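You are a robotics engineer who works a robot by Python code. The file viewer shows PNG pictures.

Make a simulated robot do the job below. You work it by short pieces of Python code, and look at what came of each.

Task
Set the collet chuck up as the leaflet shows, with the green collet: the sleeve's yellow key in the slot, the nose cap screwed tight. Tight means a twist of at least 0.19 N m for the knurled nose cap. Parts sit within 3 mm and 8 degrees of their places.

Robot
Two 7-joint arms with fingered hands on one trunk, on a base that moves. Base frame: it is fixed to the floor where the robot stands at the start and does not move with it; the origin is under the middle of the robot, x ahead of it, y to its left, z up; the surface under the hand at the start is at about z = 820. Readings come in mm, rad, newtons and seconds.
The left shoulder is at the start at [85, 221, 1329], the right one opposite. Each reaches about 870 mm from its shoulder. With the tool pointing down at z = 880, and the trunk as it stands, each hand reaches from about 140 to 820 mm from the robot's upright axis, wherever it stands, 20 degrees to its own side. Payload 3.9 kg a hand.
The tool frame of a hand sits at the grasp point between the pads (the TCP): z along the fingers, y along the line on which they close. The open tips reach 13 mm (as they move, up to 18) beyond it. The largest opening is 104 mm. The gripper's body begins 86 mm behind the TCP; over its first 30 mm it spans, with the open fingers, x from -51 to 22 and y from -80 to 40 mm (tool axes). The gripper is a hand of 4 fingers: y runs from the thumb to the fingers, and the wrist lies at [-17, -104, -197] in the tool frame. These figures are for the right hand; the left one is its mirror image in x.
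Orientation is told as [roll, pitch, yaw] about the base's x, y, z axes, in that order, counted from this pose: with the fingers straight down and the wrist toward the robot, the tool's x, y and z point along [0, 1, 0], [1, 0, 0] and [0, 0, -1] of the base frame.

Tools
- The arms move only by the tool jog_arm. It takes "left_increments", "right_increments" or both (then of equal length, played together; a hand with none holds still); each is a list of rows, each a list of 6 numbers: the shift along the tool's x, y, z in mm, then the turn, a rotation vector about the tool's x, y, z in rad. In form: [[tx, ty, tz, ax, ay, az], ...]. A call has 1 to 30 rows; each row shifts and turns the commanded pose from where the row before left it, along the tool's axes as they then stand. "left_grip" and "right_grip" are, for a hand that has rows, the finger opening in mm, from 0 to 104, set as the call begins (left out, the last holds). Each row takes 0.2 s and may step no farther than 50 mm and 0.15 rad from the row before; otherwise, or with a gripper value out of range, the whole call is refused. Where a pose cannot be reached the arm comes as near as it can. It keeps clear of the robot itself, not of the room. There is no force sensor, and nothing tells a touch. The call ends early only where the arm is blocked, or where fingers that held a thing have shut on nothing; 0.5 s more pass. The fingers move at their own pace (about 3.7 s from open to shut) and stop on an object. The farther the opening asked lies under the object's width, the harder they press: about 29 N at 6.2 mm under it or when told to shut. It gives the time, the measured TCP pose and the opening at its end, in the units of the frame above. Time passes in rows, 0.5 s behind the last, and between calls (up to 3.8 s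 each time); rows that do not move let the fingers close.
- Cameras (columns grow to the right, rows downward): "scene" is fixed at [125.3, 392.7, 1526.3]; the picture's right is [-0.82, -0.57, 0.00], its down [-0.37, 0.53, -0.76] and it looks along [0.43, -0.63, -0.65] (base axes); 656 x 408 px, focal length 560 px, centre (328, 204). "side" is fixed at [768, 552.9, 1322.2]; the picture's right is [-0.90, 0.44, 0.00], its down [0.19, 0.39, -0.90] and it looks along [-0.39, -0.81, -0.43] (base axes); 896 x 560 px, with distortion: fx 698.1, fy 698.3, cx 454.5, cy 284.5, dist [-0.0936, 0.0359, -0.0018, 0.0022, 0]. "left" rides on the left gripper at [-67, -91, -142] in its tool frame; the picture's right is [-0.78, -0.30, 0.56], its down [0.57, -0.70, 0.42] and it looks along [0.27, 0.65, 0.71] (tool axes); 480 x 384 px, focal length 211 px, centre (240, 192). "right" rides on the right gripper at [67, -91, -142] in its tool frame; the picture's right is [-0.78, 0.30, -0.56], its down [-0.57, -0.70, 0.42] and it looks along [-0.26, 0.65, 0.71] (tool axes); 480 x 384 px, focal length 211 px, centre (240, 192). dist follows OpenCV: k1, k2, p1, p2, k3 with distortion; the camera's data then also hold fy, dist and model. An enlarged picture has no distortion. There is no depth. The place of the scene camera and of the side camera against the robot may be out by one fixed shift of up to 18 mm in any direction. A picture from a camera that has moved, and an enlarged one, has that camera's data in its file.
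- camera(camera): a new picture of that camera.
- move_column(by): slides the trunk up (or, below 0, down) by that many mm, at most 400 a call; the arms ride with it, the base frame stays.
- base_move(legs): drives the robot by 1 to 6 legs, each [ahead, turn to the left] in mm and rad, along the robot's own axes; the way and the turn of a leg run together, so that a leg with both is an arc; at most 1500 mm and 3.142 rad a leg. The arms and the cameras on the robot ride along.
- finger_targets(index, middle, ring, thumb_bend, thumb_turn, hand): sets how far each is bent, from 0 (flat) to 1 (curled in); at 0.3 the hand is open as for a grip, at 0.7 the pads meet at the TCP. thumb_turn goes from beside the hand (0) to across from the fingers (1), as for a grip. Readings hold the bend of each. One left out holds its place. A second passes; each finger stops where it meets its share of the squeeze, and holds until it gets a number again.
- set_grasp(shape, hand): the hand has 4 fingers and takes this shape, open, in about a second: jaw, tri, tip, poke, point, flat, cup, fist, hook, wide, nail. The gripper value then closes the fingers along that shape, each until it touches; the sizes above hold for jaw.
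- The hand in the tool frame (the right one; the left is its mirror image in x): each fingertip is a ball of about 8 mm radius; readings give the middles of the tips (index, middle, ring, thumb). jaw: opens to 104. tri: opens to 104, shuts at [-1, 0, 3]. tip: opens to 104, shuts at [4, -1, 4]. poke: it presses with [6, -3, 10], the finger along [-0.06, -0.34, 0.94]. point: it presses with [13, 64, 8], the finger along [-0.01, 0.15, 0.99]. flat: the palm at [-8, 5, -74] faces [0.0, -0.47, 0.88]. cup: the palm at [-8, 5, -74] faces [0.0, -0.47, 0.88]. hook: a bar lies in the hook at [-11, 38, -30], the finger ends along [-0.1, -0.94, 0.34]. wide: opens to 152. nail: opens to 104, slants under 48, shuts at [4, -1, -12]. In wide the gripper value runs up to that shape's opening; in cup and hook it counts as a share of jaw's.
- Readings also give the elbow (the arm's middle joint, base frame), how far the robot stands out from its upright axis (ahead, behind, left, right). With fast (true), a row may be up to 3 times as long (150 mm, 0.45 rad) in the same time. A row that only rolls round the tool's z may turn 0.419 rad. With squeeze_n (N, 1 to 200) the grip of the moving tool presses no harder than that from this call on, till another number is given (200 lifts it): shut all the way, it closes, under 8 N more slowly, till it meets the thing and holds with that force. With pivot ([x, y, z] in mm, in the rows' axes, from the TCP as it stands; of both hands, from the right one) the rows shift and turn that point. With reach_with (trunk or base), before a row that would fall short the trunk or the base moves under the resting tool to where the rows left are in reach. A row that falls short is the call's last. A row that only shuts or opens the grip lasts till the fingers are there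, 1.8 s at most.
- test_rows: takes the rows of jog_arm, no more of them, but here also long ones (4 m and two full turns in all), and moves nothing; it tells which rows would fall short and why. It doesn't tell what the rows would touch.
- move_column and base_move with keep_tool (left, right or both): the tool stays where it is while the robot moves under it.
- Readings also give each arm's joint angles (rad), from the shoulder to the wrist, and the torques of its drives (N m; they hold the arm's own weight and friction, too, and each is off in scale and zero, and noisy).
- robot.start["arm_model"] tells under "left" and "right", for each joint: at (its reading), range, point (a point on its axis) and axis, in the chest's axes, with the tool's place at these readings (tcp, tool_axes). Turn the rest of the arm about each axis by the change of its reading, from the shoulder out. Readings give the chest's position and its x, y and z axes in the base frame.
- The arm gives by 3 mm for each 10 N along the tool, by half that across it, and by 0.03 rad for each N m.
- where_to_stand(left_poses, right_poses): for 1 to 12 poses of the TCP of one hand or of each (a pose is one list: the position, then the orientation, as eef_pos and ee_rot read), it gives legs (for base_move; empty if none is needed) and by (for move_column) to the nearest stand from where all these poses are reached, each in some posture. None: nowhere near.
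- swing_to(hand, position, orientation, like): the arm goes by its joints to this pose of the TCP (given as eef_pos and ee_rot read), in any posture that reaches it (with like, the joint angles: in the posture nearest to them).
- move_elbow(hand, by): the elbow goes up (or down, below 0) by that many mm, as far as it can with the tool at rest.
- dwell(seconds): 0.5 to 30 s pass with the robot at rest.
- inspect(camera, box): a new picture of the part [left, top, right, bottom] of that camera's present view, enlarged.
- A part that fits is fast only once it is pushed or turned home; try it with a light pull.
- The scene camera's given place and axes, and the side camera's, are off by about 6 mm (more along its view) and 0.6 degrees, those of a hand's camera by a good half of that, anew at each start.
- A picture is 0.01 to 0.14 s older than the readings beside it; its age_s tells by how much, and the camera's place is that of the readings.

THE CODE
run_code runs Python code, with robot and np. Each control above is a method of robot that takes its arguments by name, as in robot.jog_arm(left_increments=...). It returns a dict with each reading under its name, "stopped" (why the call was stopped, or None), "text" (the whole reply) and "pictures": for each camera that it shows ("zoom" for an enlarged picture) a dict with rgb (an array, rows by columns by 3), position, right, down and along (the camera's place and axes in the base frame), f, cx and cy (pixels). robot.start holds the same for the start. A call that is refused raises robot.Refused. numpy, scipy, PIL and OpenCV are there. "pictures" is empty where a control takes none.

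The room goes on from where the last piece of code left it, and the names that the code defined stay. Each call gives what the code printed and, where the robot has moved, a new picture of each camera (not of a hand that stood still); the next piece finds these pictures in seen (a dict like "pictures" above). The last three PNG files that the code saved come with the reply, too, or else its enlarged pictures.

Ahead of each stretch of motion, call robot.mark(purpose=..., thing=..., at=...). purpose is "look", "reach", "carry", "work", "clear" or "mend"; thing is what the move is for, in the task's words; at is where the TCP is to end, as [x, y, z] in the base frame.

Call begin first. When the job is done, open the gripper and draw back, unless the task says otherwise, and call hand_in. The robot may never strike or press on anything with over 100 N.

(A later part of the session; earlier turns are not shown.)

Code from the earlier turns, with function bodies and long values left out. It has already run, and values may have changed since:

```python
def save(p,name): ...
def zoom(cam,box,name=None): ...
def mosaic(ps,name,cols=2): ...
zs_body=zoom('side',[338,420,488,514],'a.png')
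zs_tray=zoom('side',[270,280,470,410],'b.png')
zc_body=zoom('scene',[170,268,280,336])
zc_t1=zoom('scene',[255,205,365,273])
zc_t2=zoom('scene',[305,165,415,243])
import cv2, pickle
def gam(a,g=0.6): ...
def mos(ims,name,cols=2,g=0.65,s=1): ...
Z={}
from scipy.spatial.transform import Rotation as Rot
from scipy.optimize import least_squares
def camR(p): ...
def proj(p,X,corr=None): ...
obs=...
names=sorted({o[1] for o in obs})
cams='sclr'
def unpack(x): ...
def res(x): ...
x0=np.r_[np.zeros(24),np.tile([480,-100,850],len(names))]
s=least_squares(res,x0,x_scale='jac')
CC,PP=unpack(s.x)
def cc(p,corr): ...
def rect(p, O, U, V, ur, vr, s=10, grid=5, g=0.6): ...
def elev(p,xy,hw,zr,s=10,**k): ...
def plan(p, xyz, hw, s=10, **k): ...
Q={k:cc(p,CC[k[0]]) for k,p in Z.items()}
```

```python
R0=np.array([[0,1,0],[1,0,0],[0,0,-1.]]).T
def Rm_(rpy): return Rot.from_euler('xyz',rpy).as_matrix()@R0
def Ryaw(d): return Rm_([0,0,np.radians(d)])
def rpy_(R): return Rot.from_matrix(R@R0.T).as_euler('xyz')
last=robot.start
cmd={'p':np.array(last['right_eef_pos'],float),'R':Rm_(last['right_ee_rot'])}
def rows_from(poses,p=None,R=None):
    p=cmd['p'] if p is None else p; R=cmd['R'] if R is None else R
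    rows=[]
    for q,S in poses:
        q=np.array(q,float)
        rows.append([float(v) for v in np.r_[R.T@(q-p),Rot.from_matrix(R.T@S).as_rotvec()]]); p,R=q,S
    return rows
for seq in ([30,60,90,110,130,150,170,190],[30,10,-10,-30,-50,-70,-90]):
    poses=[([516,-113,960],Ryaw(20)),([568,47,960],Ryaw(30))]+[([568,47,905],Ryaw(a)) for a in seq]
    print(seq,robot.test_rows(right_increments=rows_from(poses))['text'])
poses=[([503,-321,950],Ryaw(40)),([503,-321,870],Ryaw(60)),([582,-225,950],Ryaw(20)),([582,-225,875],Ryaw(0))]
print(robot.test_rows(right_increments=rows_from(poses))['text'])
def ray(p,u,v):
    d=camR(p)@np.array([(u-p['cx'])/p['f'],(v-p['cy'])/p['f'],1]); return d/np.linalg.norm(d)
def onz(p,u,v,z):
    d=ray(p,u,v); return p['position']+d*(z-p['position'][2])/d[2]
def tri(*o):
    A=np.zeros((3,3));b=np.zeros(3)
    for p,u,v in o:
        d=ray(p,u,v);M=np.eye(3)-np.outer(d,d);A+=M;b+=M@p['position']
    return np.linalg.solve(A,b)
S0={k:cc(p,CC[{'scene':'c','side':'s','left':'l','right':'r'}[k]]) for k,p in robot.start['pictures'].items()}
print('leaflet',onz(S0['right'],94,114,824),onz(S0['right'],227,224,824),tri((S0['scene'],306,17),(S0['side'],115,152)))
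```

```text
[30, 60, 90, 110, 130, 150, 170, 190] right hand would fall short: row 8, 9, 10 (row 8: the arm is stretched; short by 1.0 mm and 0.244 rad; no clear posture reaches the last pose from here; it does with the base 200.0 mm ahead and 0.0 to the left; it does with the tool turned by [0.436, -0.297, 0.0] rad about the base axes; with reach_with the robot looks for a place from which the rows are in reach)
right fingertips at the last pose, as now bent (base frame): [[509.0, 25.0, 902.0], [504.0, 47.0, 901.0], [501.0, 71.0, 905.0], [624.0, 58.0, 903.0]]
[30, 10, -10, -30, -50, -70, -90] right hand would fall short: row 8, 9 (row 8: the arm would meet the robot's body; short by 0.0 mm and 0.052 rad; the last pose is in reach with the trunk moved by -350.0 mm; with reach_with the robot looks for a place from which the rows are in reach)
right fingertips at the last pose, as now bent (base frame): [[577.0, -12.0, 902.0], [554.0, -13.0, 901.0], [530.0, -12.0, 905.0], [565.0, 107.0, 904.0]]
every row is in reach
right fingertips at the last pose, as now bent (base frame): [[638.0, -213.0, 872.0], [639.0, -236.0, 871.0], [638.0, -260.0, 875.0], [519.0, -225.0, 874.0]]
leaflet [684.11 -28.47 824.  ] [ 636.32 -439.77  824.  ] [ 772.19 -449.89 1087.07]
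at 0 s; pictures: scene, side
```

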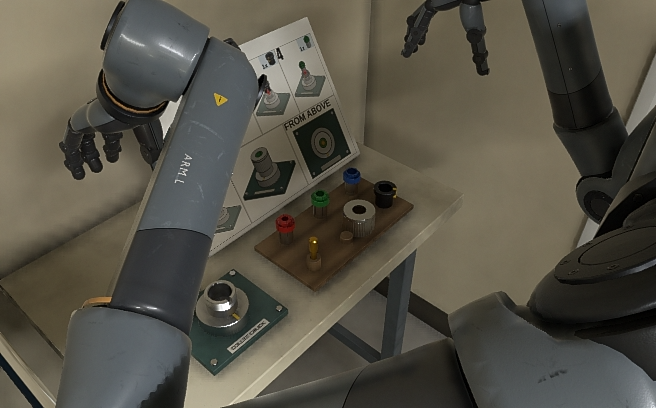

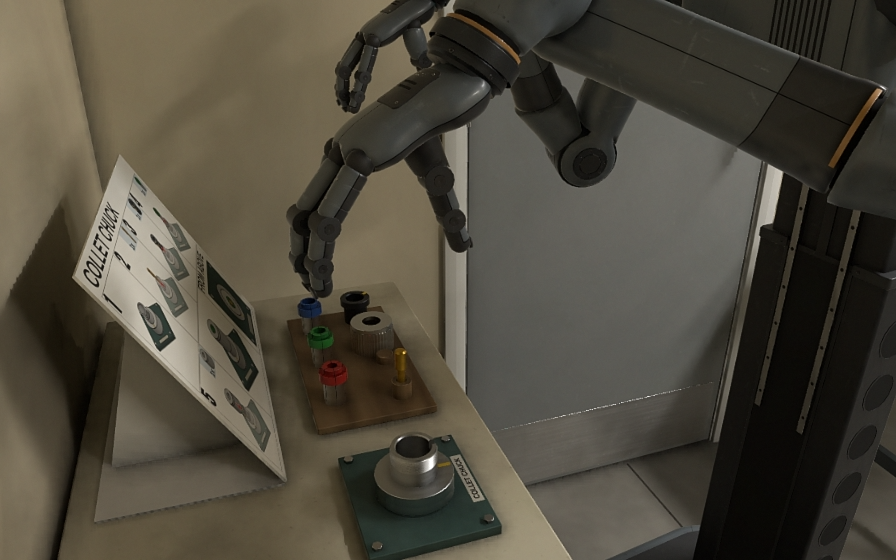

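```python
robot.mark(purpose='reach',thing='brass pin',at=[516,-113,894])
last=robot.set_grasp(shape='tri',hand='right')
print(last['text'])
```

```text
t: 0.9
left_eef_pos: [607.8, 110.4, 1122.2]
left_ee_rot: [0.0, -0.001, 0.0]
left_grip_width: 103.8
left_shape: jaw
left_bend: [0.3, 0.3, 0.3, 0.3, 0.98]
left_fingertips: [[-12.4, 58.9, 3.2], [11.7, 59.8, 4.6], [34.5, 60.4, 0.8], [0.3, -59.9, 1.7]]
left_joint angles: [0.796, 0.77, -0.749, 1.977, 0.593, -1.548, 1.035]
left_joint torques: [16.76, 4.31, 7.69, 2.6, -1.2, 0.48, -0.02]
left_elbow: [291.1, 380.6, 1199.7]
right_eef_pos: [430.1, -334.6, 1145.1]
right_ee_rot: [0.001, -0.002, -0.001]
right_grip_width: 103.8
right_shape: tri
right_bend: [0.3, 0.3, 0.93, 0.3, 0.98]
right_fingertips: [[11.8, 58.5, 2.7], [-10.7, 60.0, 4.3], [-29.3, -7.1, -51.4], [0.1, -60.1, 0.8]]
right_joint angles: [0.124, 0.251, 0.278, 2.51, 0.367, -2.009, 0.068]
right_joint torques: [9.09, 5.62, 1.65, 5.18, -0.41, 0.6, -0.08]
right_elbow: [138.4, -299.6, 1052.9]
trunk travel left (down, up): [-776.0, 164.0]
robot x, y, heading: [0.9, -0.1, 0.0]
stands out: [685.0, 235.0, 455.0, 387.0]
chest position: [0.2, -0.0, 1323.5]
chest axes: [[1.0, 0.0, -0.0001], [0.0, 1.0, 0.0], [0.0001, 0.0, 1.0]]
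at 1 s; pictures: scene, side
```

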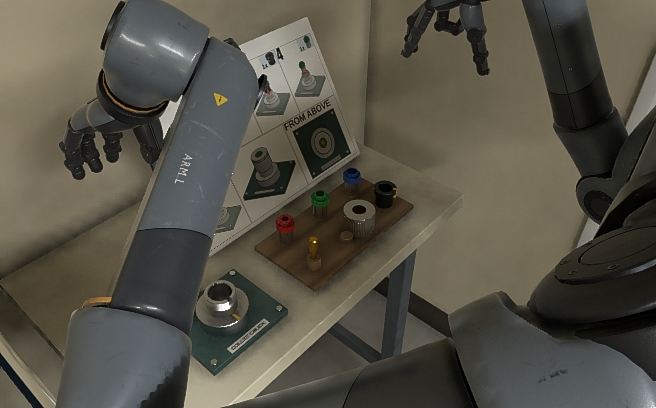

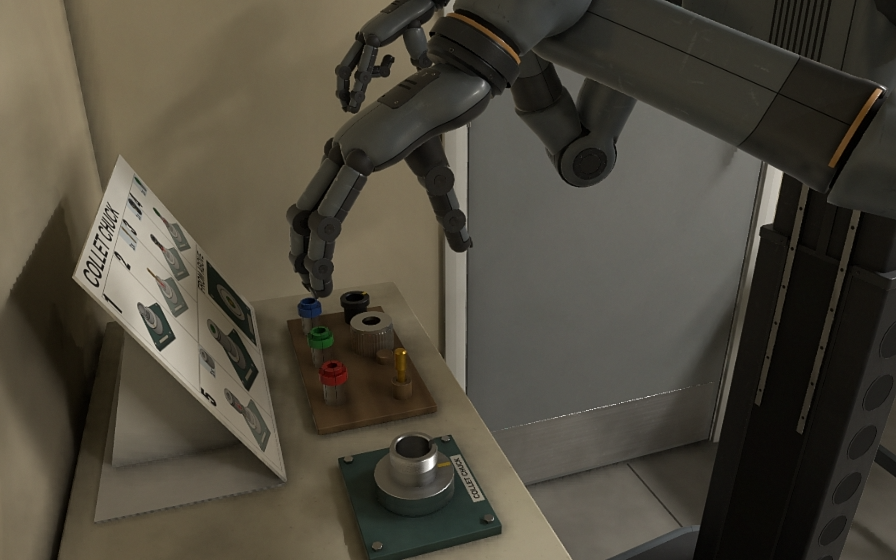

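```python
from scipy.spatial.transform import Slerp
from math import comb
LOG=[]
def show(r):
    print('t',r['t'],'stop',r['stopped'],'pos',r['right_eef_pos'],'rot',np.degrees(r['right_ee_rot']),'w',r['right_grip_width'])
    print('  cmd',cmd['p'],np.degrees(rpy_(cmd['R'])),'tips',r['right_fingertips'],'bend',r['right_bend'])
    print('  q',r['right_joint angles'],'tau',r['right_joint torques'],'chest',r['chest position'])
def play(poses,grip=None,quiet=False,**kw):
    global last
    rows=rows_from(poses)
    if grip is not None: kw['right_grip']=grip
    last=robot.jog_arm(right_increments=rows,**kw)
    cmd['p'],cmd['R']=np.array(poses[-1][0],float),poses[-1][1]
    LOG.append((dict(cmd),{k:v for k,v in last.items() if k!='pictures'}))
    if not quiet or last['stopped']: show(last)
    return last
def path(pts,R=None,step=30,rstep=0.11,n=None,rspan=(0,1),round_=25,p0=None,Rs=None):
    # polyline from the commanded pose, corners rounded, eased speed
    P=[np.array(cmd['p'] if p0 is None else p0,float)]+[np.array(q,float) for q in pts]
    Rs=cmd['R'] if Rs is None else Rs
    R=Rs if R is None else R
    D=[P[0]]
    for i in range(1,len(P)-1):
        a,b,c=P[i-1],P[i],P[i+1]; rr=round_[i-1] if hasattr(round_,'__len__') else round_
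        la,lc=np.linalg.norm(a-b),np.linalg.norm(c-b)
        u=b+(a-b)/la*min(rr,la*(1 if i==1 else .5)); w=b+(c-b)/lc*min(rr,lc*(1 if i==len(P)-2 else .5))
        D+=[(1-t)**2*u+2*t*(1-t)*b+t*t*w for t in np.linspace(0,1,15)]
    D=np.array(D+[P[-1]]); s=np.r_[0,np.cumsum(np.linalg.norm(np.diff(D,axis=0),axis=1)+1e-9)]
    rv=Rot.from_matrix(Rs.T@R).as_rotvec()
    if n is None: n=max(2,int(np.ceil(1.34*max(s[-1]/step,np.linalg.norm(rv)/rstep/(rspan[1]-rspan[0])))))
    t=np.linspace(0,1,401); v=np.minimum(1,np.minimum(t,1-t)/0.25); f=np.cumsum(v); f/=f[-1]
    out=[]
    for k in range(1,n+1):
        a=np.interp(k/n,t,f); b=np.clip((a-rspan[0])/(rspan[1]-rspan[0]),0,1)
        out.append((np.array([np.interp(a*s[-1],s,D[:,j]) for j in range(3)]),Rs@Rot.from_rotvec(rv*b).as_matrix()))
    return out
play(path([[516,-112,985],[516,-112,930]],Ryaw(20),step=40,round_=55,rspan=(0,.85)),grip=34)
def tool(r=None):
    r=r or last; return np.array(r['right_eef_pos'],float),Rm_(r['right_ee_rot'])
def tips(r=None):
    r=r or last; p,R=tool(r); return p+np.array(r['right_fingertips'])@R.T
print(tips())
```

```text
t 3.7 stop None pos [513.6, -112.0, 929.2] rot [ 0.06  0.23 19.77] w 34.1
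  cmd [ 516. -112.  930.] [ 0.  0. 20.] tips [[8.5, 23.8, 4.5], [-11.2, 24.7, 3.6], [-29.9, -6.7, -54.4], [-0.7, -25.7, 2.9]] bend [0.58, 0.57, 0.95, 0.57, 1.0]
  q [0.028, 0.248, -0.468, 1.981, 0.112, -1.255, 0.215] tau [10.74, -1.09, 2.61, 8.68, -0.8, 0.63, -0.06] chest [0.2, -0.2, 1323.6]
[[ 533.1   -95.95  924.61]
 [ 540.62 -114.19  925.49]
 [ 517.63 -142.38  983.6 ]
 [ 489.64 -121.35  926.4 ]]
at 4 s; pictures: scene, right, side
```

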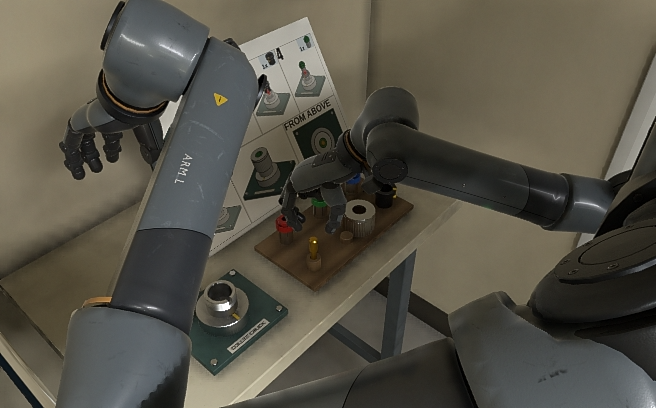

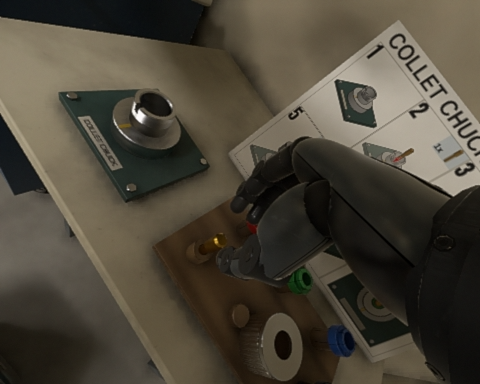

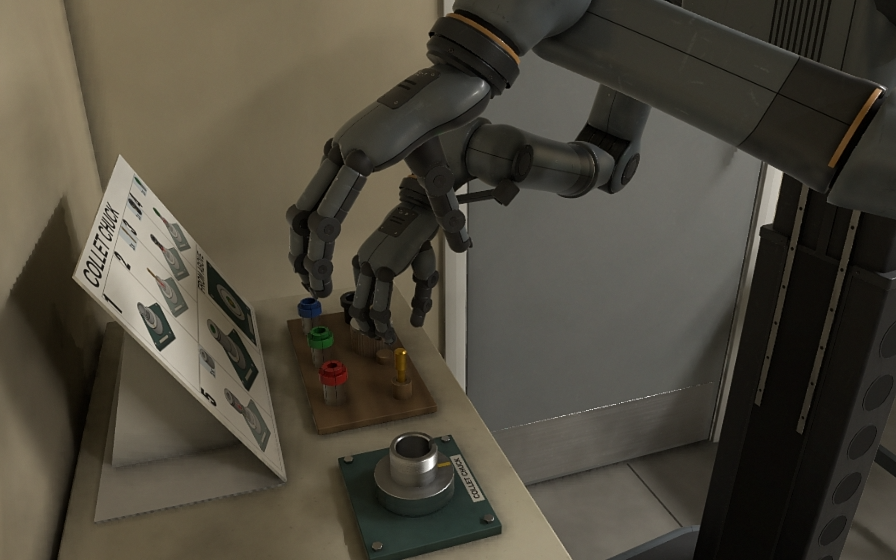

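```python
CN={'scene':'c','side':'s','left':'l','right':'r'}
SZ={'scene':(656,408),'side':(896,560),'left':(480,384),'right':(480,384)}
def zat(cam,X,k=6):
    p=robot.camera(camera=cam)['pictures'][cam] if cam in('left','right') else robot.start['pictures'][cam]
    u,v=proj(cc(p,CC[CN[cam]]),X); W,H=SZ[cam]; w,h=int(np.ceil(W/k)),int(np.ceil(H/k))
    l=int(np.clip(u-w/2,0,W-w)); t=int(np.clip(v-h/2,0,H-h))
    r=robot.inspect(camera=cam,box=[l,t,l+w,t+h]); z=r['pictures']['zoom']; z['cam']=CN[cam]
    z['rd']={a:b for a,b in r.items() if a!='pictures'}
    return z
def fix(z): return cc(z,CC[z['cam']])
for k in Z: Z[k]['cam']=k[0]
def circ(c,r,n=72):
    a=np.linspace(0,2*np.pi,n,endpoint=False); return np.array(c,float)+r*np.stack([np.cos(a),np.sin(a),0*a],1)
def over(z,circles=(),balls=(),pts=(),g=0.55,s=1):
    q=fix(z); im=gam(z['rgb'],g)
    im=cv2.resize(im,None,fx=s,fy=s,interpolation=cv2.INTER_CUBIC) if s!=1 else im.copy()
    for c,r in circles:
        for u,v in proj(q,circ(c,r))*s: cv2.circle(im,(int(u),int(v)),0,(0,255,255),-1)
    for b in balls:
        u,v=proj(q,b)*s; d=(b-q['position'])@q['along']
        cv2.circle(im,(int(u),int(v)),int(8*q['f']*s/d),(255,0,255),1)
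    for b in pts:
        u,v=proj(q,b)*s; cv2.drawMarker(im,(int(u),int(v)),(255,0,0),0,9,1)
    return im
Z['r1_pin']=zat('right',PP['P']+[0,0,5],4);Z['r1_body']=zat('right',PP['B']-[0,0,20],5);Z['r1_cap']=zat('right',PP['C'],4);Z['r1_g']=zat('right',PP['G'],6);Z['r1_u']=zat('right',PP['U'],6);Z['r1_b']=zat('right',(PP['b1']+PP['b2'])/2,4)
Z['s1']=zat('side',PP['P']+[0,0,20]);Z['c1']=zat('scene',PP['P']+[0,0,20])
T=tips()[[0,1,3]]
pl=[PP[n] for n in ['P','B','C','G','U','T','b1','b2','b3','p1','p2']]
mos([over(Z[k],balls=T,pts=pl) for k in ['r1_pin','r1_body','r1_cap','r1_g','r1_u','r1_b']],'a.png',3,1)
mos([over(Z[k],balls=T,pts=pl) for k in ['s1','c1']],'b.png',2,1)
print(Z['s1']['rd'].get('right_eef_pos'),Z['s1']['rd'].keys())
```

```text
None dict_keys(['stopped', 'text', '5.94 times; it has an f, cx and cy of its own'])
at 4 s; pictures: a.png, b.png
```

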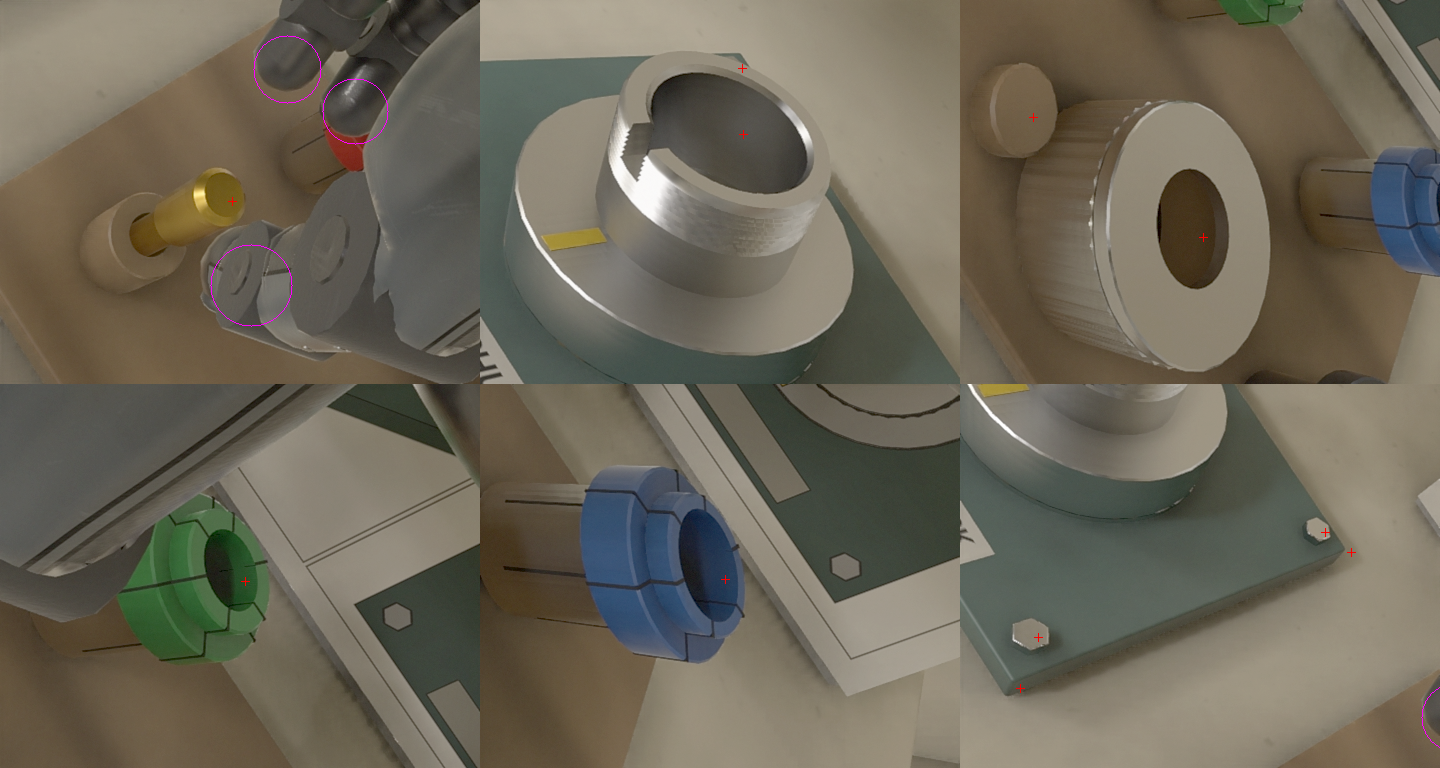

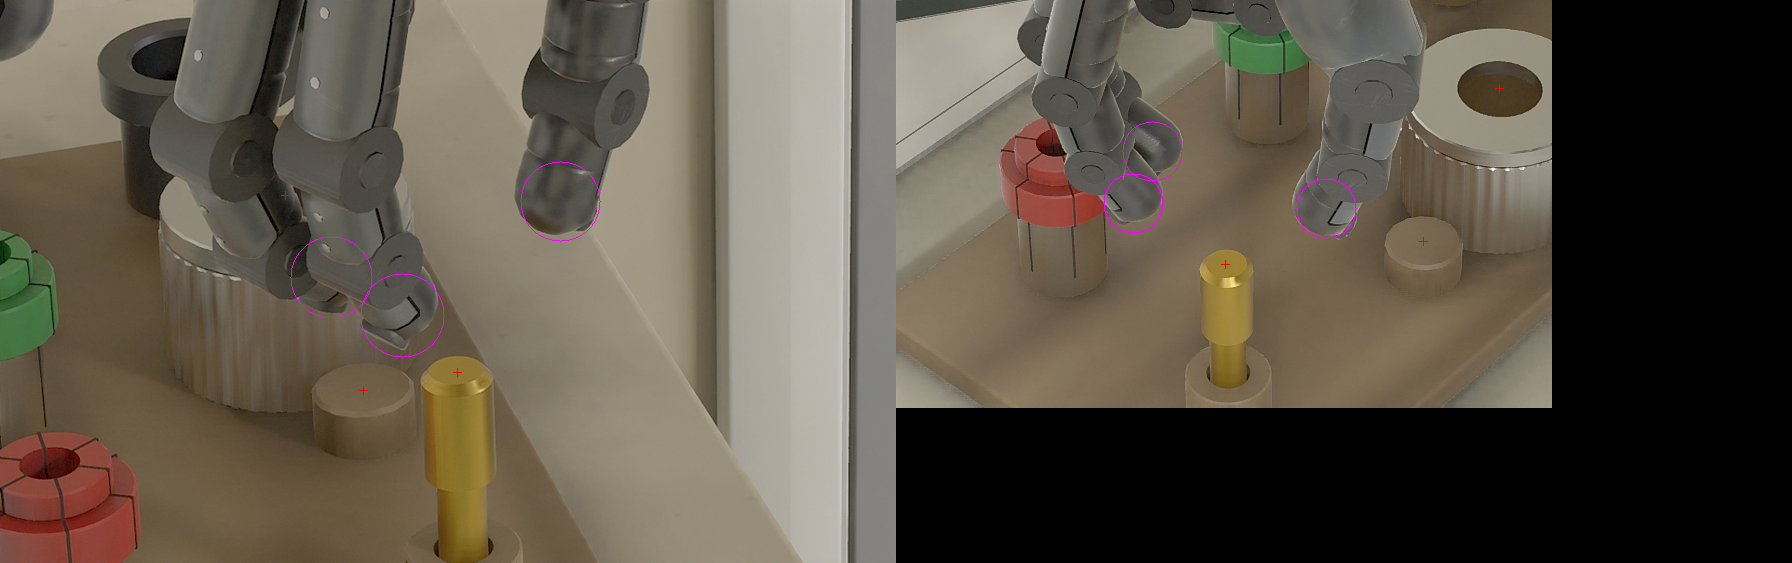

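```python
from scipy.ndimage import map_coordinates, gaussian_filter
obs=[o for o in obs if o[1] not in('b4','t4')]
obs+=[('r1_pin','P',222,195),('r1_body','B',251,129),('r1_cap','C',233,229),('r1_cap','T',63,109),('r1_g','G',231,189),('r1_u','U',229,189),
('r1_b','b1',70,248),('r1_b','b2',358,145),('r1_b','p1',51,299),('r1_b','p2',383,165)]
RAD={'B':[18.2],'C':[12.5],'G':[7.8],'U':[9.0],'R':[5.6],'S':[14.3],'P':[5.5]}
def samp(z,q,X,sig=0.7):
    if 'sm' not in z: z['sm']=gaussian_filter(gam(z['rgb'],0.6).astype(float),(sig,sig,0))
    uv=proj(q,X)-0.5
    return np.stack([map_coordinates(z['sm'][...,c],[uv[...,1],uv[...,0]],order=1,mode='nearest') for c in range(3)],-1)
def fitcirc(z,c,r,w=1.2,arc=None,fixr=False,q=None):
    q=q or fix(z); c=np.array(c,float)
    a=np.linspace(0,2*np.pi,120,endpoint=False) if arc is None else np.radians(np.linspace(arc[0],arc[1],80))
    n=np.stack([np.cos(a),np.sin(a),0*a],1)
    for it in range(3):
        ds=np.linspace(-w,w,41)
        I=samp(z,q,c+n[:,None]*(r+ds)[None,:,None])
        G=np.linalg.norm(np.gradient(I,axis=1),axis=2); k=G.argmax(1); ok=(k>0)&(k<40)
        E=(c+n*(r+ds[k])[:,None])[ok]
        s=least_squares(lambda x:np.r_[np.linalg.norm(E[:,:2]-x[:2],axis=1)-(r if fixr else x[2])],[c[0],c[1],r],loss='cauchy',f_scale=0.12)
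        c[:2]=s.x[:2]; r=r if fixr else s.x[2]; w=max(0.6,w*0.6)
    return c,r,np.median(np.abs(s.fun)),ok.mean()
obs2=[]
for im,n,u,v in obs:
    sd=1.0
    if n in RAD:
        q=fix(Z[im]); c,r,e,f=fitcirc(Z[im],onz(q,u,v,PP[n][2]),RAD[n][0])
        uu,vv=proj(q,c); print(im,n,round(uu-u,1),round(vv-v,1),'r %.2f e %.2f f %.2f'%(r,e,f))
        if e<0.15: u,v,sd=uu,vv,0.5
    obs2.append((im,n,u,v,sd))
```

```text
s_body B -0.2 -2.4 r 18.35 e 0.03 f 0.97
s_tray P -1.1 -2.2 r 5.43 e 0.09 f 0.97
s_tray R -0.4 0.1 r 5.89 e 0.06 f 1.00
s_tray G 0.1 1.7 r 7.85 e 0.09 f 0.99
s_tray U 1.1 1.0 r 9.29 e 0.11 f 0.97
s_tray S -0.6 -0.0 r 14.20 e 0.13 f 0.87
s_tray C 0.2 0.8 r 12.43 e 0.10 f 1.00
c_body B -0.9 0.7 r 18.40 e 0.05 f 0.97
c_t1 P 0.2 -1.1 r 5.45 e 0.07 f 0.94
c_t1 R -0.2 -0.0 r 5.92 e 0.06 f 1.00
c_t1 C -0.1 0.3 r 12.50 e 0.06 f 0.86
c_t2 G -0.3 0.6 r 7.86 e 0.08 f 0.99
c_t2 U -0.2 1.8 r 9.33 e 0.08 f 0.99
c_t2 S 0.2 -0.7 r 14.19 e 0.14 f 0.85
c_t2 C 0.2 0.8 r 12.47 e 0.08 f 1.00
l_plate B 1.4 0.7 r 17.78 e 0.13 f 0.82
r_pin P 1.5 -1.3 r 5.80 e 0.14 f 0.86
r_pin R 0.7 0.3 r 5.91 e 0.06 f 1.00
r_cap G 1.9 -0.2 r 7.84 e 0.09 f 1.00
r_cap C 1.0 0.2 r 12.44 e 0.03 f 1.00
r_slv U 0.2 0.4 r 9.31 e 0.09 f 0.99
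r_slv S 1.3 -0.4 r 14.30 e 0.06 f 0.92
r1_pin P 2.6 -0.4 r 5.33 e 0.06 f 0.99
r1_body B 2.7 -0.4 r 18.21 e 0.06 f 0.98
r1_cap C 0.7 -1.7 r 12.33 e 0.05 f 1.00
r1_g G 0.0 -3.3 r 7.79 e 0.06 f 1.00
r1_u U -0.3 -8.6 r 9.27 e 0.05 f 1.00
at 4 s; pictures: none, as the robot has not moved
```

```python
def pose_id(im): return im.split('_')[0] if im[0]=='r' else None
known=[('c1',T[0],238,198,4),('c1',T[1],258,146,4),('c1',T[2],430,206,4),('s1',T[2],557,195,5),('s1',T[0],400,306,5),('r1_pin',T[0],287,59,4),('r1_pin',T[1],354,107,4)]
def BA():
    global CC,PP,DP
    names=sorted({o[1] for o in obs2}); pids=sorted({pose_id(o[0]) for o in obs2}-{None}); N=24+3*len(names)
    def un(x): return {c:x[6*i:6*i+6] for i,c in enumerate(cams)},{n:x[24+3*i:27+3*i] for i,n in enumerate(names)},{n:x[N+6*i:N+6*i+6] for i,n in enumerate(pids)}
    def res(x):
        C,P,D=un(x); r=[]
        for im,n,u,v,sd in obs2:
            c=C[im[0]]+(D[pose_id(im)] if im[0]=='r' else 0)
            r+=list((proj(Z[im],P[n],c)-[u,v])/sd)
        for im,X,u,v,sd in known: r+=list((proj(Z[im],X,C[im[0]])-[u,v])/sd)
        for c in cams:
            sp,sr=(12,0.008) if c in 'sc' else (2.2,0.005)
            r+=list(C[c][:3]/sp)+list(C[c][3:]/sr)
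        for n in pids: r+=list(D[n][:3]/0.4)+list(D[n][3:]/0.0015)
        return np.array(r)
    x0=np.r_[np.concatenate([CC[c] for c in cams]),np.concatenate([PP[n] for n in names]),np.zeros(6*len(pids))]
    s=least_squares(res,x0,x_scale='jac',loss='soft_l1',f_scale=2); CC,P,DP=un(s.x); PP.update(P)
    print(s.cost,np.abs(s.fun).max())
    for c in cams: print(c,CC[c][:3],np.degrees(CC[c][3:]))
    for n in pids: print(n,DP[n][:3],np.degrees(DP[n][3:]))
    for n in names: print(n,PP[n])
    k=2*len(obs2); print('known',s.fun[k:k+2*len(known)])
BA()
mos([over(Z[k],balls=T,pts=[PP['P']]) for k in ['s1','c1','r1_pin']],'b.png',2,1)
```

```text
22.994071086312136 3.2608484950790917
s [-1.48  3.44 -3.17] [0.15 0.22 0.15]
c [-11.78   9.66  -4.57] [ 0.08  0.1  -0.17]
l [-4.15 -0.11 -1.56] [-0.21  0.13  0.02]
r [ 0.41  2.45 -0.64] [ 0.25 -0.06  0.03]
r [-0.14  0.01  0.1 ] [ 0.07 -0.04 -0.04]
r1 [ 0.28  0.08 -0.14] [-0.05  0.05  0.04]
B [568.55  49.49 888.82]
C [ 507.58 -238.77  873.35]
G [ 582.92 -225.79  883.03]
P [ 515.92 -112.61  896.95]
R [ 593.29 -136.64  883.04]
S [ 503.14 -322.41  870.93]
T [ 506.02 -196.45  844.35]
U [ 572.57 -314.98  882.99]
b1 [506.38  -7.88 837.27]
b2 [615.24 -21.21 837.06]
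b3 [630.66 107.39 837.55]
p1 [495.46 -16.72 832.2 ]
p2 [623.26 -31.8  832.52]
t1 [ 454.3  -349.6   833.18]
t2 [ 596.4  -367.29  832.25]
known [ 0.12 -0.13 -0.22 -0.02 -0.05 -0.73 -0.05 -0.3   0.14 -0.05 -0.48  0.66 -0.22 -0.84]
at 4 s; pictures: b.png
```

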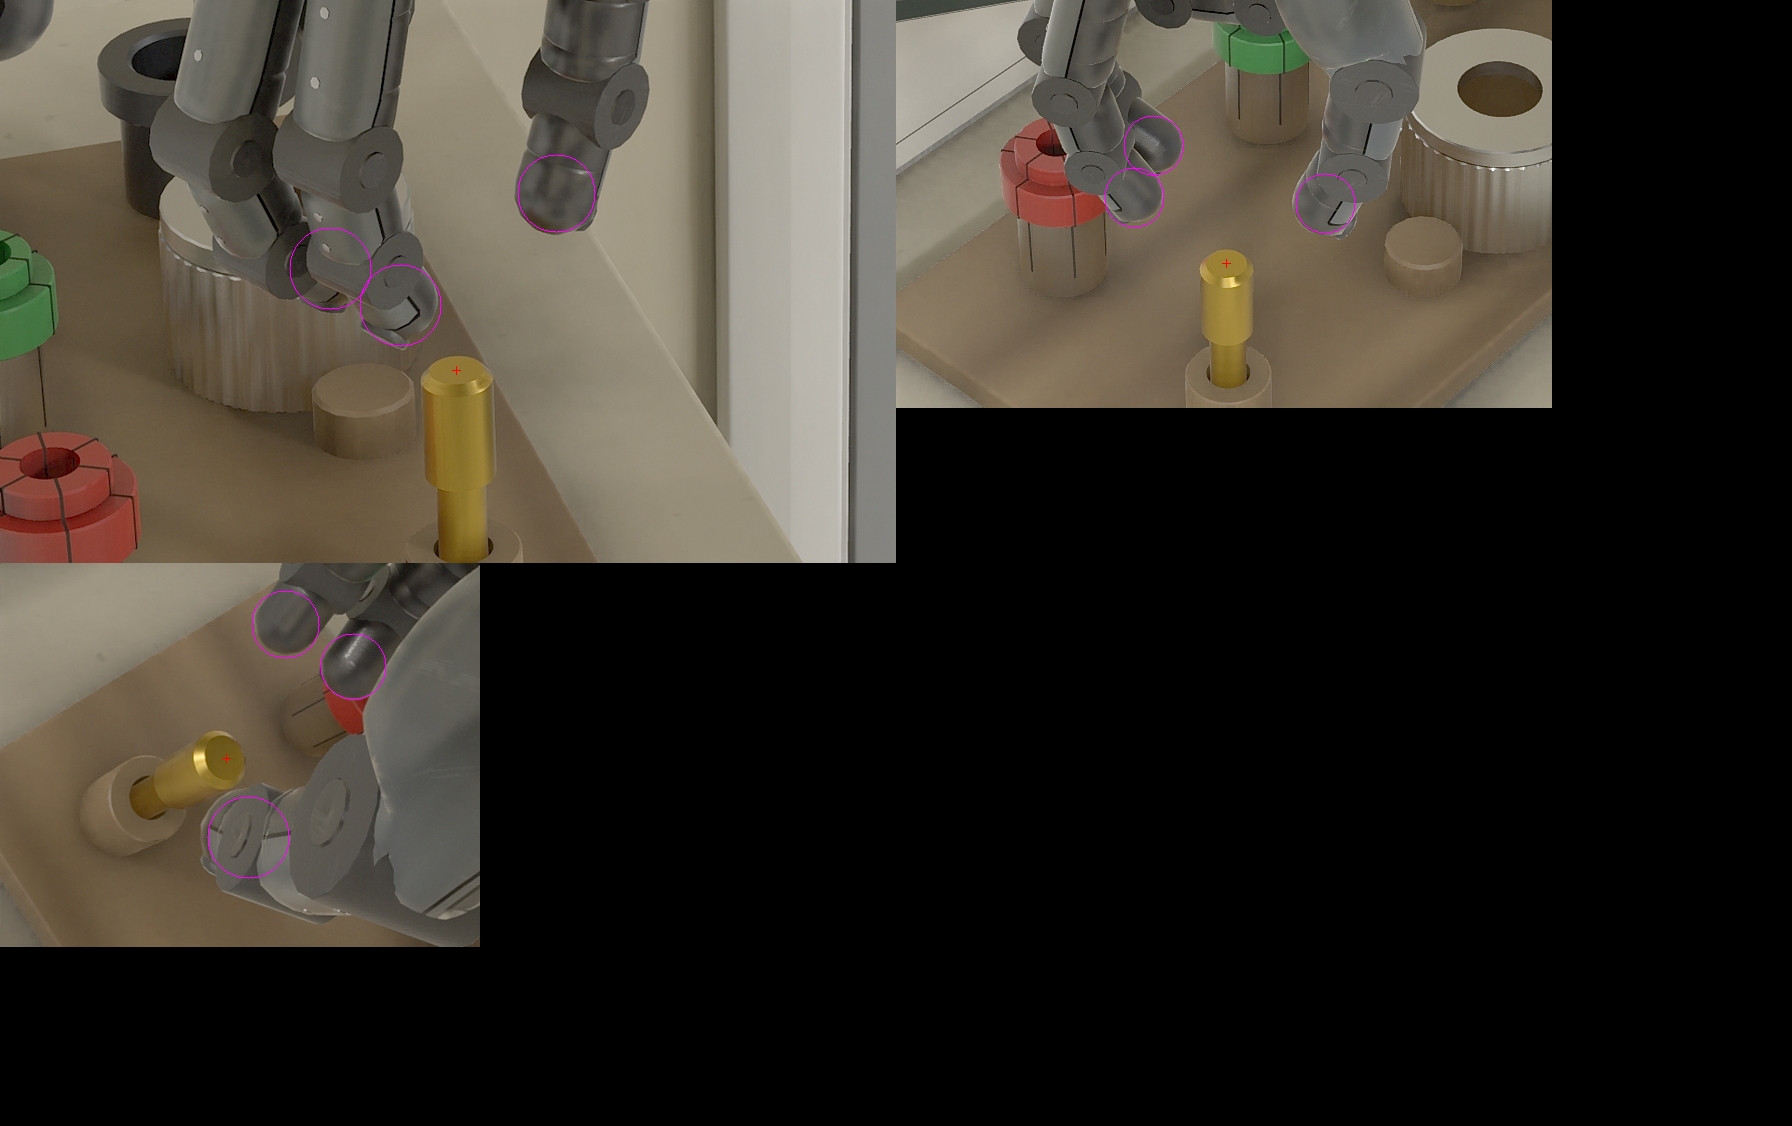

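```python
def rebase():
    cmd['p'],cmd['R']=tool()
rebase()
Rg=Ryaw(20)
tgt=np.array([PP['P'][0],PP['P'][1],894.8])-Rg@np.array([-1.7,1.5,0])
play(path([tgt],Rg,step=15),grip=24)
print(tips(), 'pin in tool',(PP['P']-tool()[0])@tool()[1])
```

```text
t 5.0 stop None pos [515.1, -111.4, 895.7] rot [ 0.17  0.11 20.34] w 22.1
  cmd [ 513.93 -111.53  894.8 ] [ 0.  0. 20.] tips [[9.5, 20.0, 3.8], [-10.0, 19.1, 4.0], [-29.9, -6.7, -54.4], [0.1, -21.0, 3.0]] bend [0.6, 0.61, 0.95, 0.62, 1.0]
  q [0.009, 0.246, -0.482, 1.901, 0.103, -1.154, 0.204] tau [9.83, -1.02, 2.66, 8.92, -0.77, 0.56, -0.08] chest [0.2, -0.1, 1323.6]
[[ 530.54  -95.53  891.89]
 [ 536.47 -114.13  891.63]
 [ 519.37 -141.88  950.02]
 [ 495.37 -118.6   892.74]] pin in tool [-1.42  0.35 -1.25]
at 5 s; pictures: scene, right, side
```

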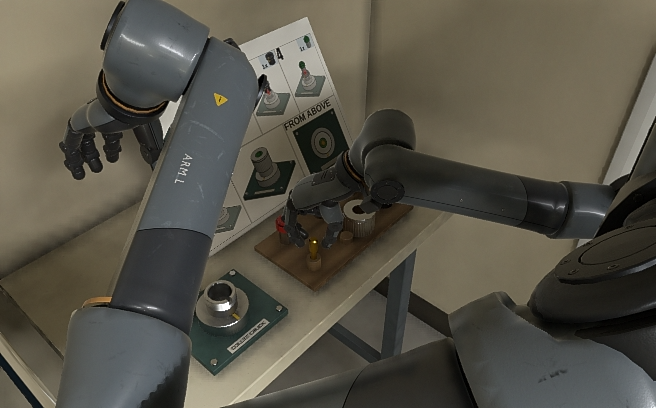

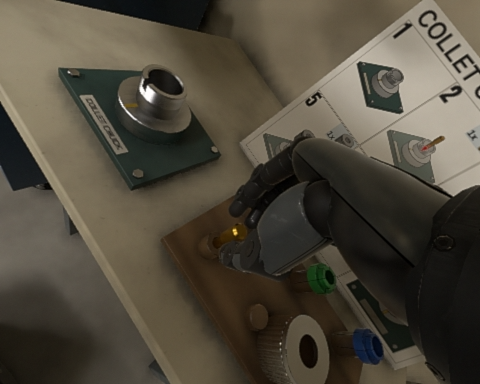

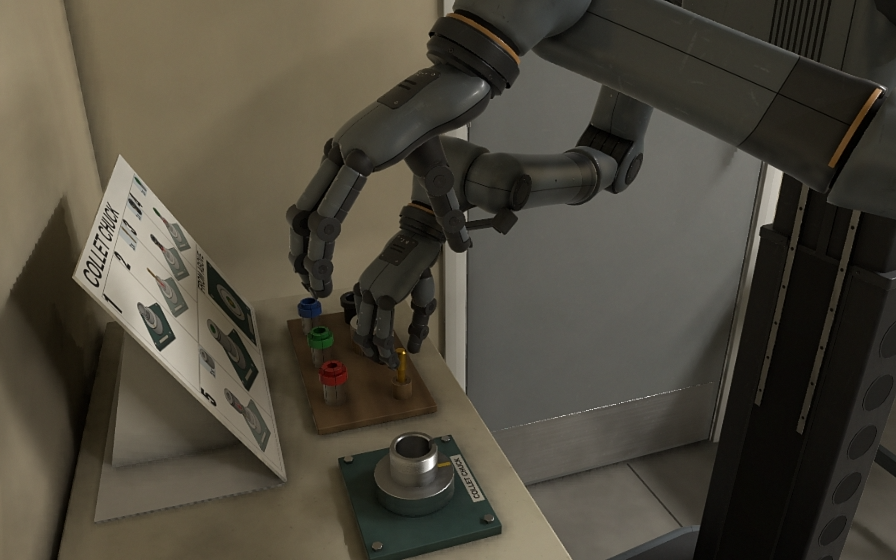

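```python
def views(X,k=(6,6,5),cams_=('side','scene','right')):
    return [zat(c,X,kk) for c,kk in zip(cams_,k)]
V=views(PP['P']); T=tips()[[0,1,3]]
mos([over(z,balls=T,pts=[PP['P']],s=(1,1.35,1.4)[i]) for i,z in enumerate(V)],'b.png',2,1)
for i in range(3):
    r=robot.camera(camera='right'); print(r['pictures']['right']['position'],r.keys())
```

```text
[ 406.5  -80.3 1037.5] dict_keys(['stopped', 'text', 'taken', 'pictures'])
[ 406.5  -80.3 1037.5] dict_keys(['stopped', 'text', 'taken', 'pictures'])
[ 406.5  -80.3 1037.5] dict_keys(['stopped', 'text', 'taken', 'pictures'])
at 5 s; pictures: b.png
```

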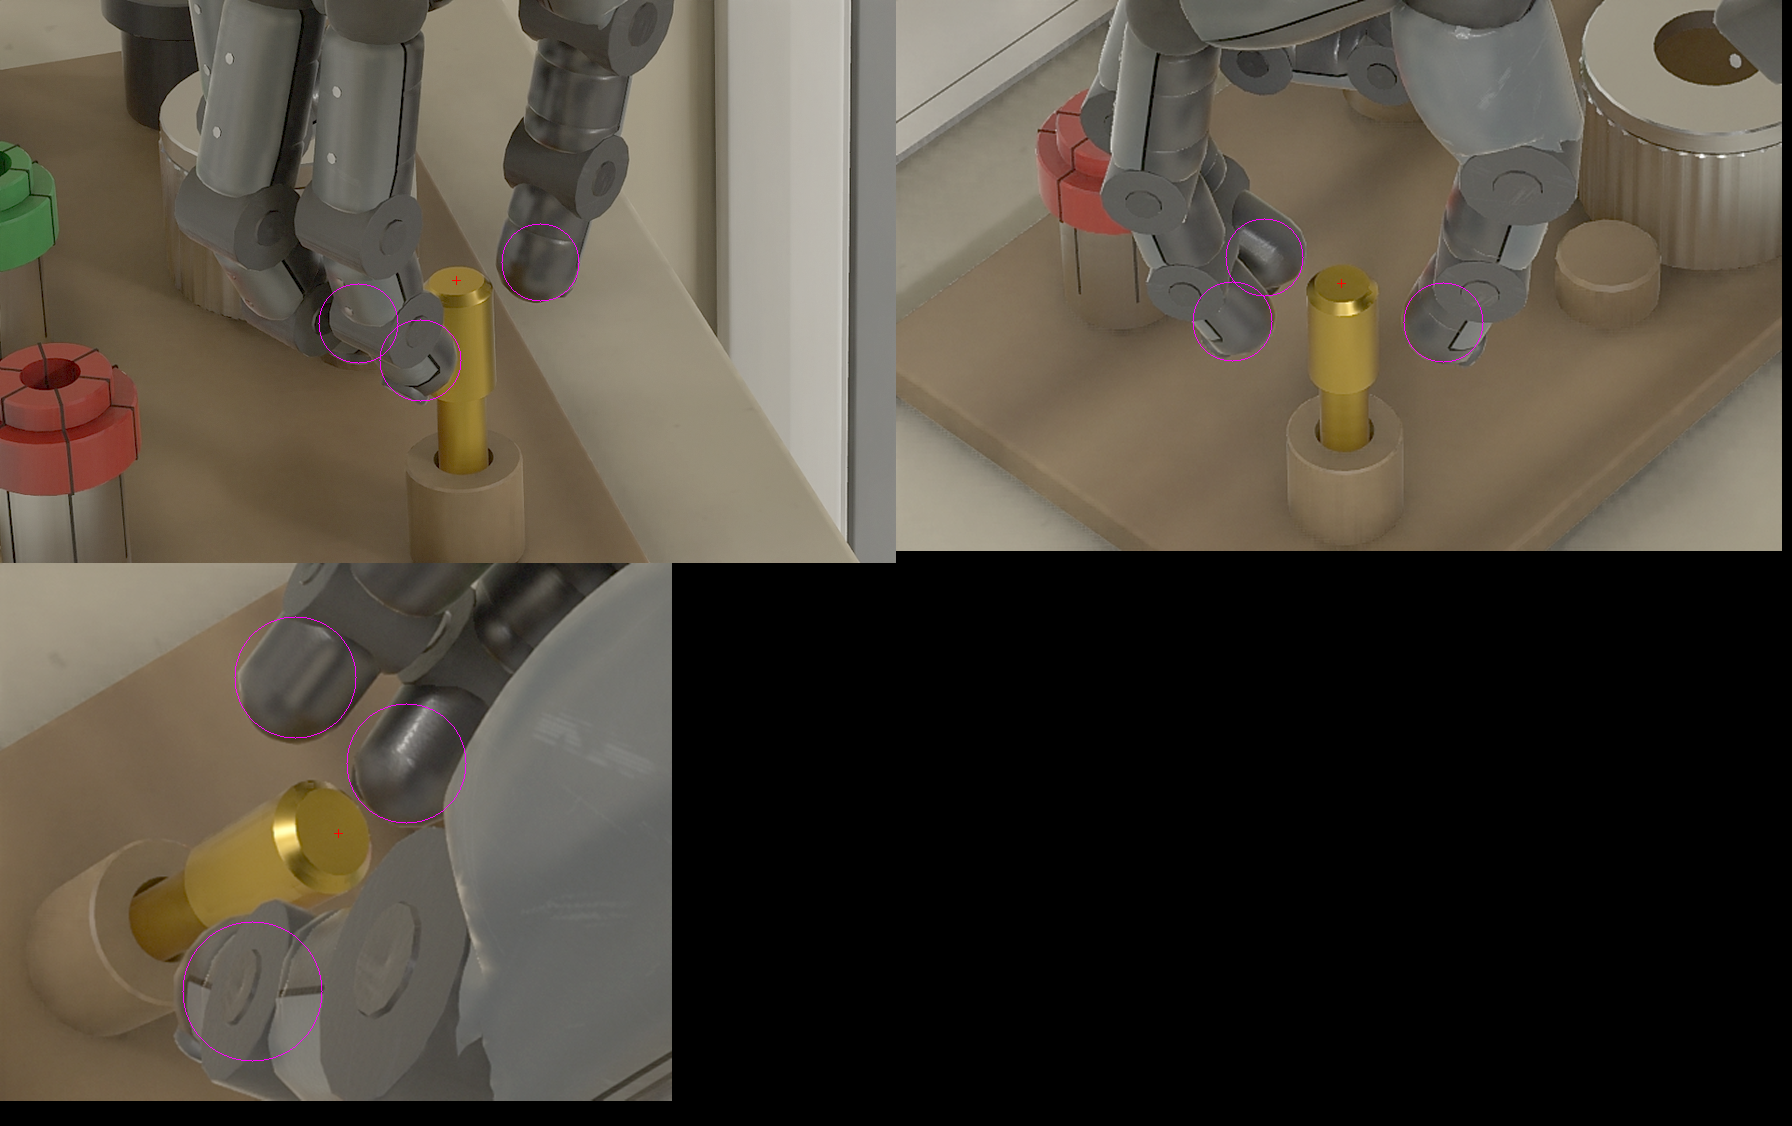

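```python
tgt=cmd['p']+Rg@np.array([0,-0.7,1.3])
play([(tgt,Rg)]*5,grip=0,squeeze_n=10)
V=views(PP['P']); T=tips()[[0,1,3]]
mos([over(z,pts=[PP['P']],s=(1,1.35,1.4)[i]) for i,z in enumerate(V)],'b.png',2,1)
```

```text
t 6.4 stop None pos [512.0, -111.3, 892.6] rot [ 0.17  0.23 20.34] w 6.1
  cmd [ 513.27 -111.77  893.5 ] [ 0.  0. 20.] tips [[6.3, 8.1, 3.8], [-11.0, 11.3, 4.2], [-29.4, -7.2, -58.3], [0.7, -12.5, 2.1]] bend [0.7, 0.68, 0.98, 0.66, 1.0]
  q [0.003, 0.248, -0.482, 1.901, 0.103, -1.15, 0.204] tau [9.99, -0.91, 2.76, 8.9, -0.8, 0.58, -0.09] chest [0.3, 0.1, 1323.6]
at 6 s; pictures: scene, right, side, b.png
```

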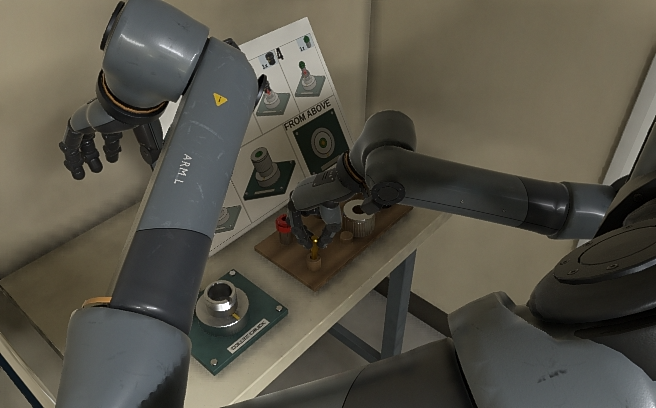

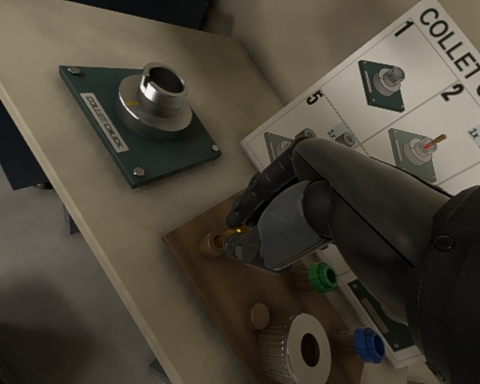

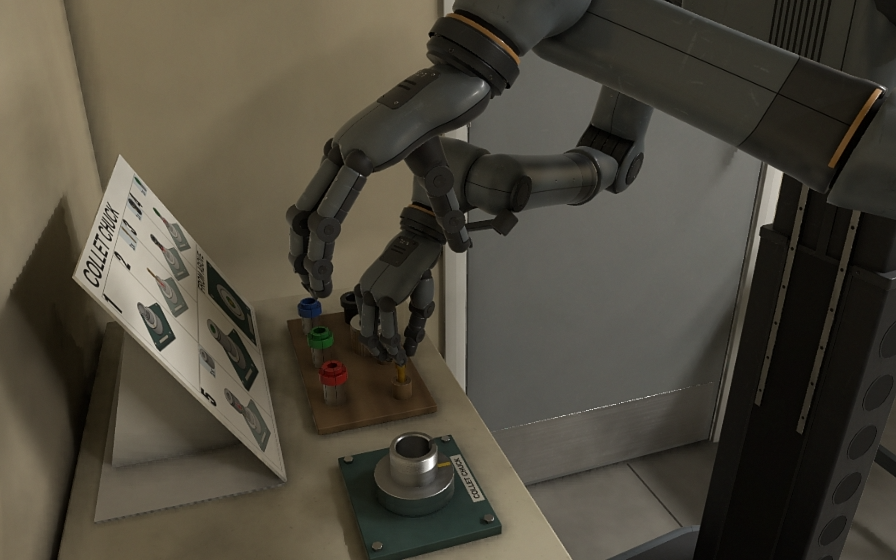

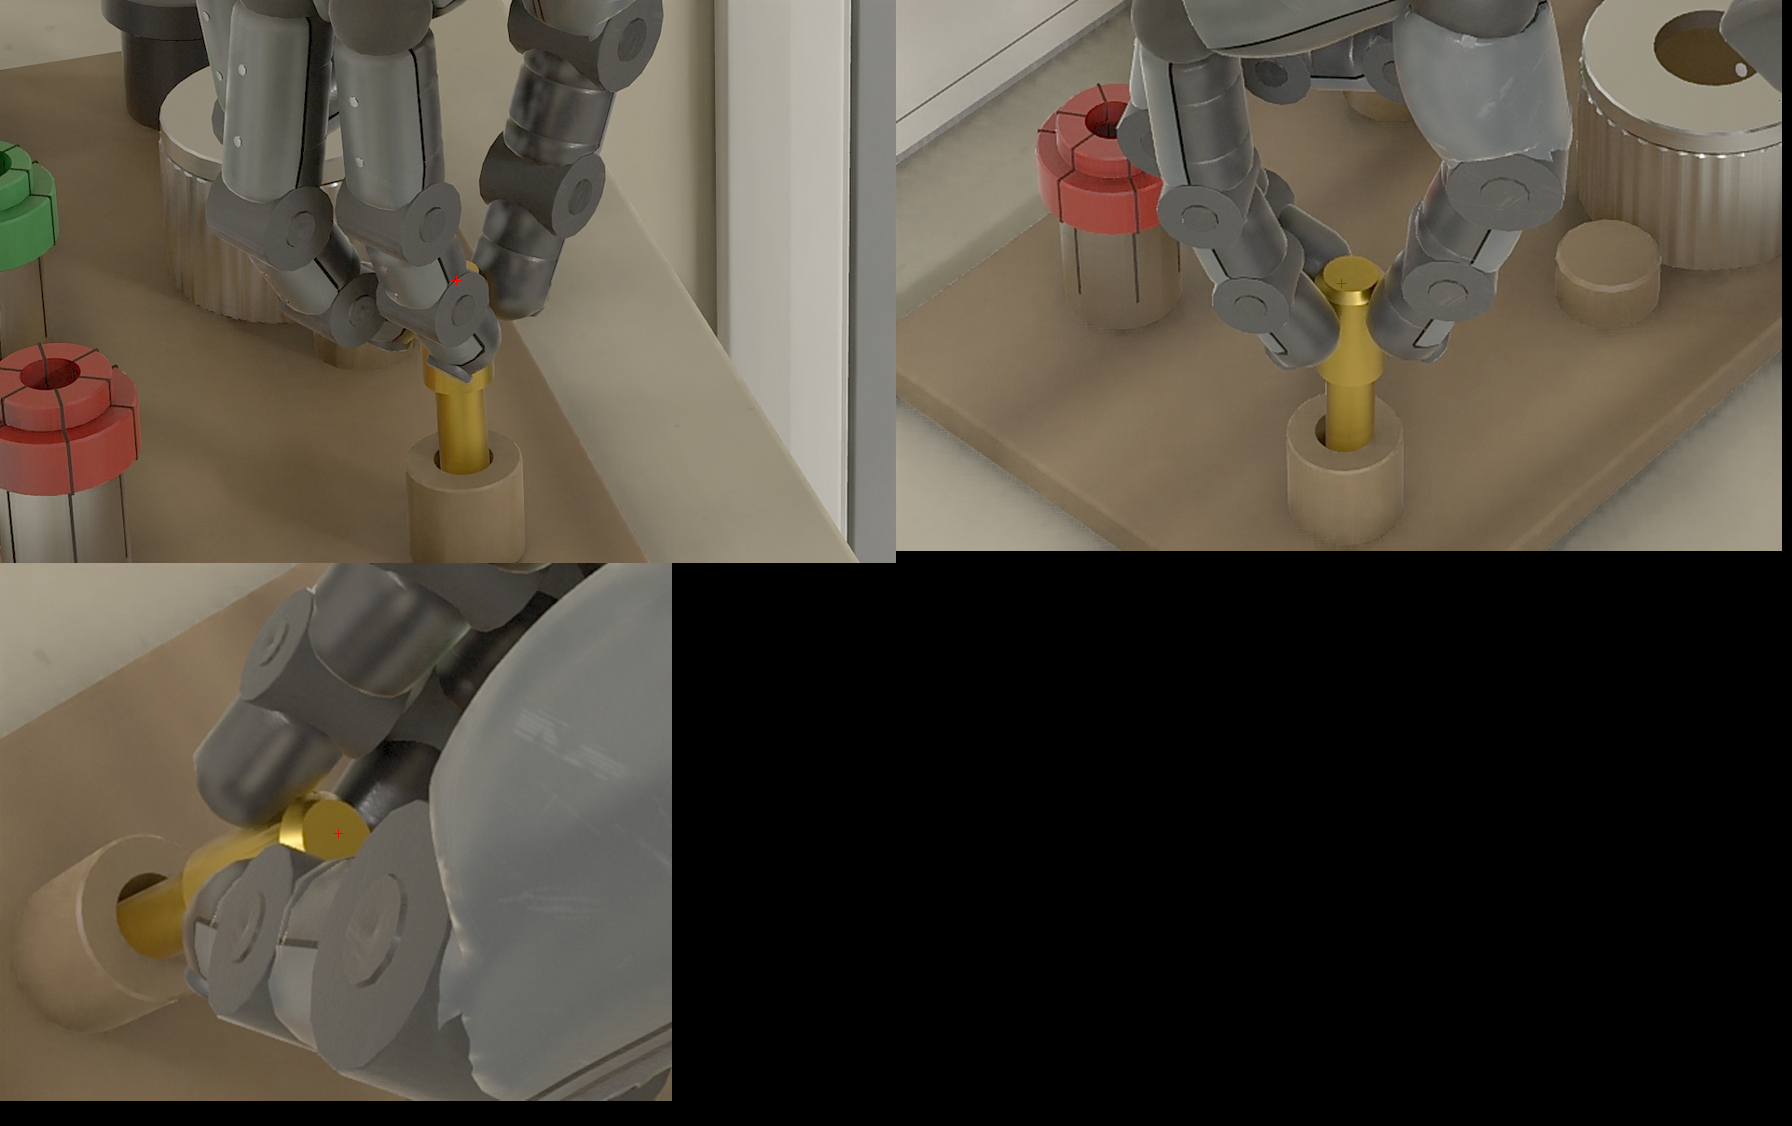

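```python
B=PP['B'].copy()
off=Rg@np.array([-2.5,1.0,0])
robot.mark(purpose='carry',thing='brass pin',at=[float(B[0]-off[0]),float(B[1]-off[1]),903])
p=cmd['p']
po=path([[p[0]+0.9,p[1]+0.6,p[2]+6],[p[0]+0.9,p[1]+0.6,968],[B[0]-off[0],B[1]-off[1],968],[B[0]-off[0],B[1]-off[1],958]],Rg,step=22,round_=[2,40,10])
play(po)
V=views(B+[0,0,25],k=(6,6,4))
mos([over(z,circles=[(B,18.3)],s=(1,1.35,1.4)[i]) for i,z in enumerate(V)],'b.png',2,1)
```

```text
t 9.8 stop None pos [565.4, 52.0, 958.7] rot [ 0.11 -0.11 20.17] w 5.2
  cmd [566.75  51.49 958.  ] [ 0.  0. 20.] tips [[7.5, 7.0, 4.3], [-11.3, 11.2, 3.8], [-30.3, -4.8, -64.4], [0.7, -12.5, 2.1]] bend [0.7, 0.68, 1.0, 0.66, 1.0]
  q [0.518, 0.218, -0.846, 1.649, 0.138, -1.272, 0.695] tau [15.4, -2.28, 6.03, 7.81, -1.06, 0.58, -0.1] chest [0.2, 0.2, 1323.5]
at 10 s; pictures: scene, right, side, b.png
```

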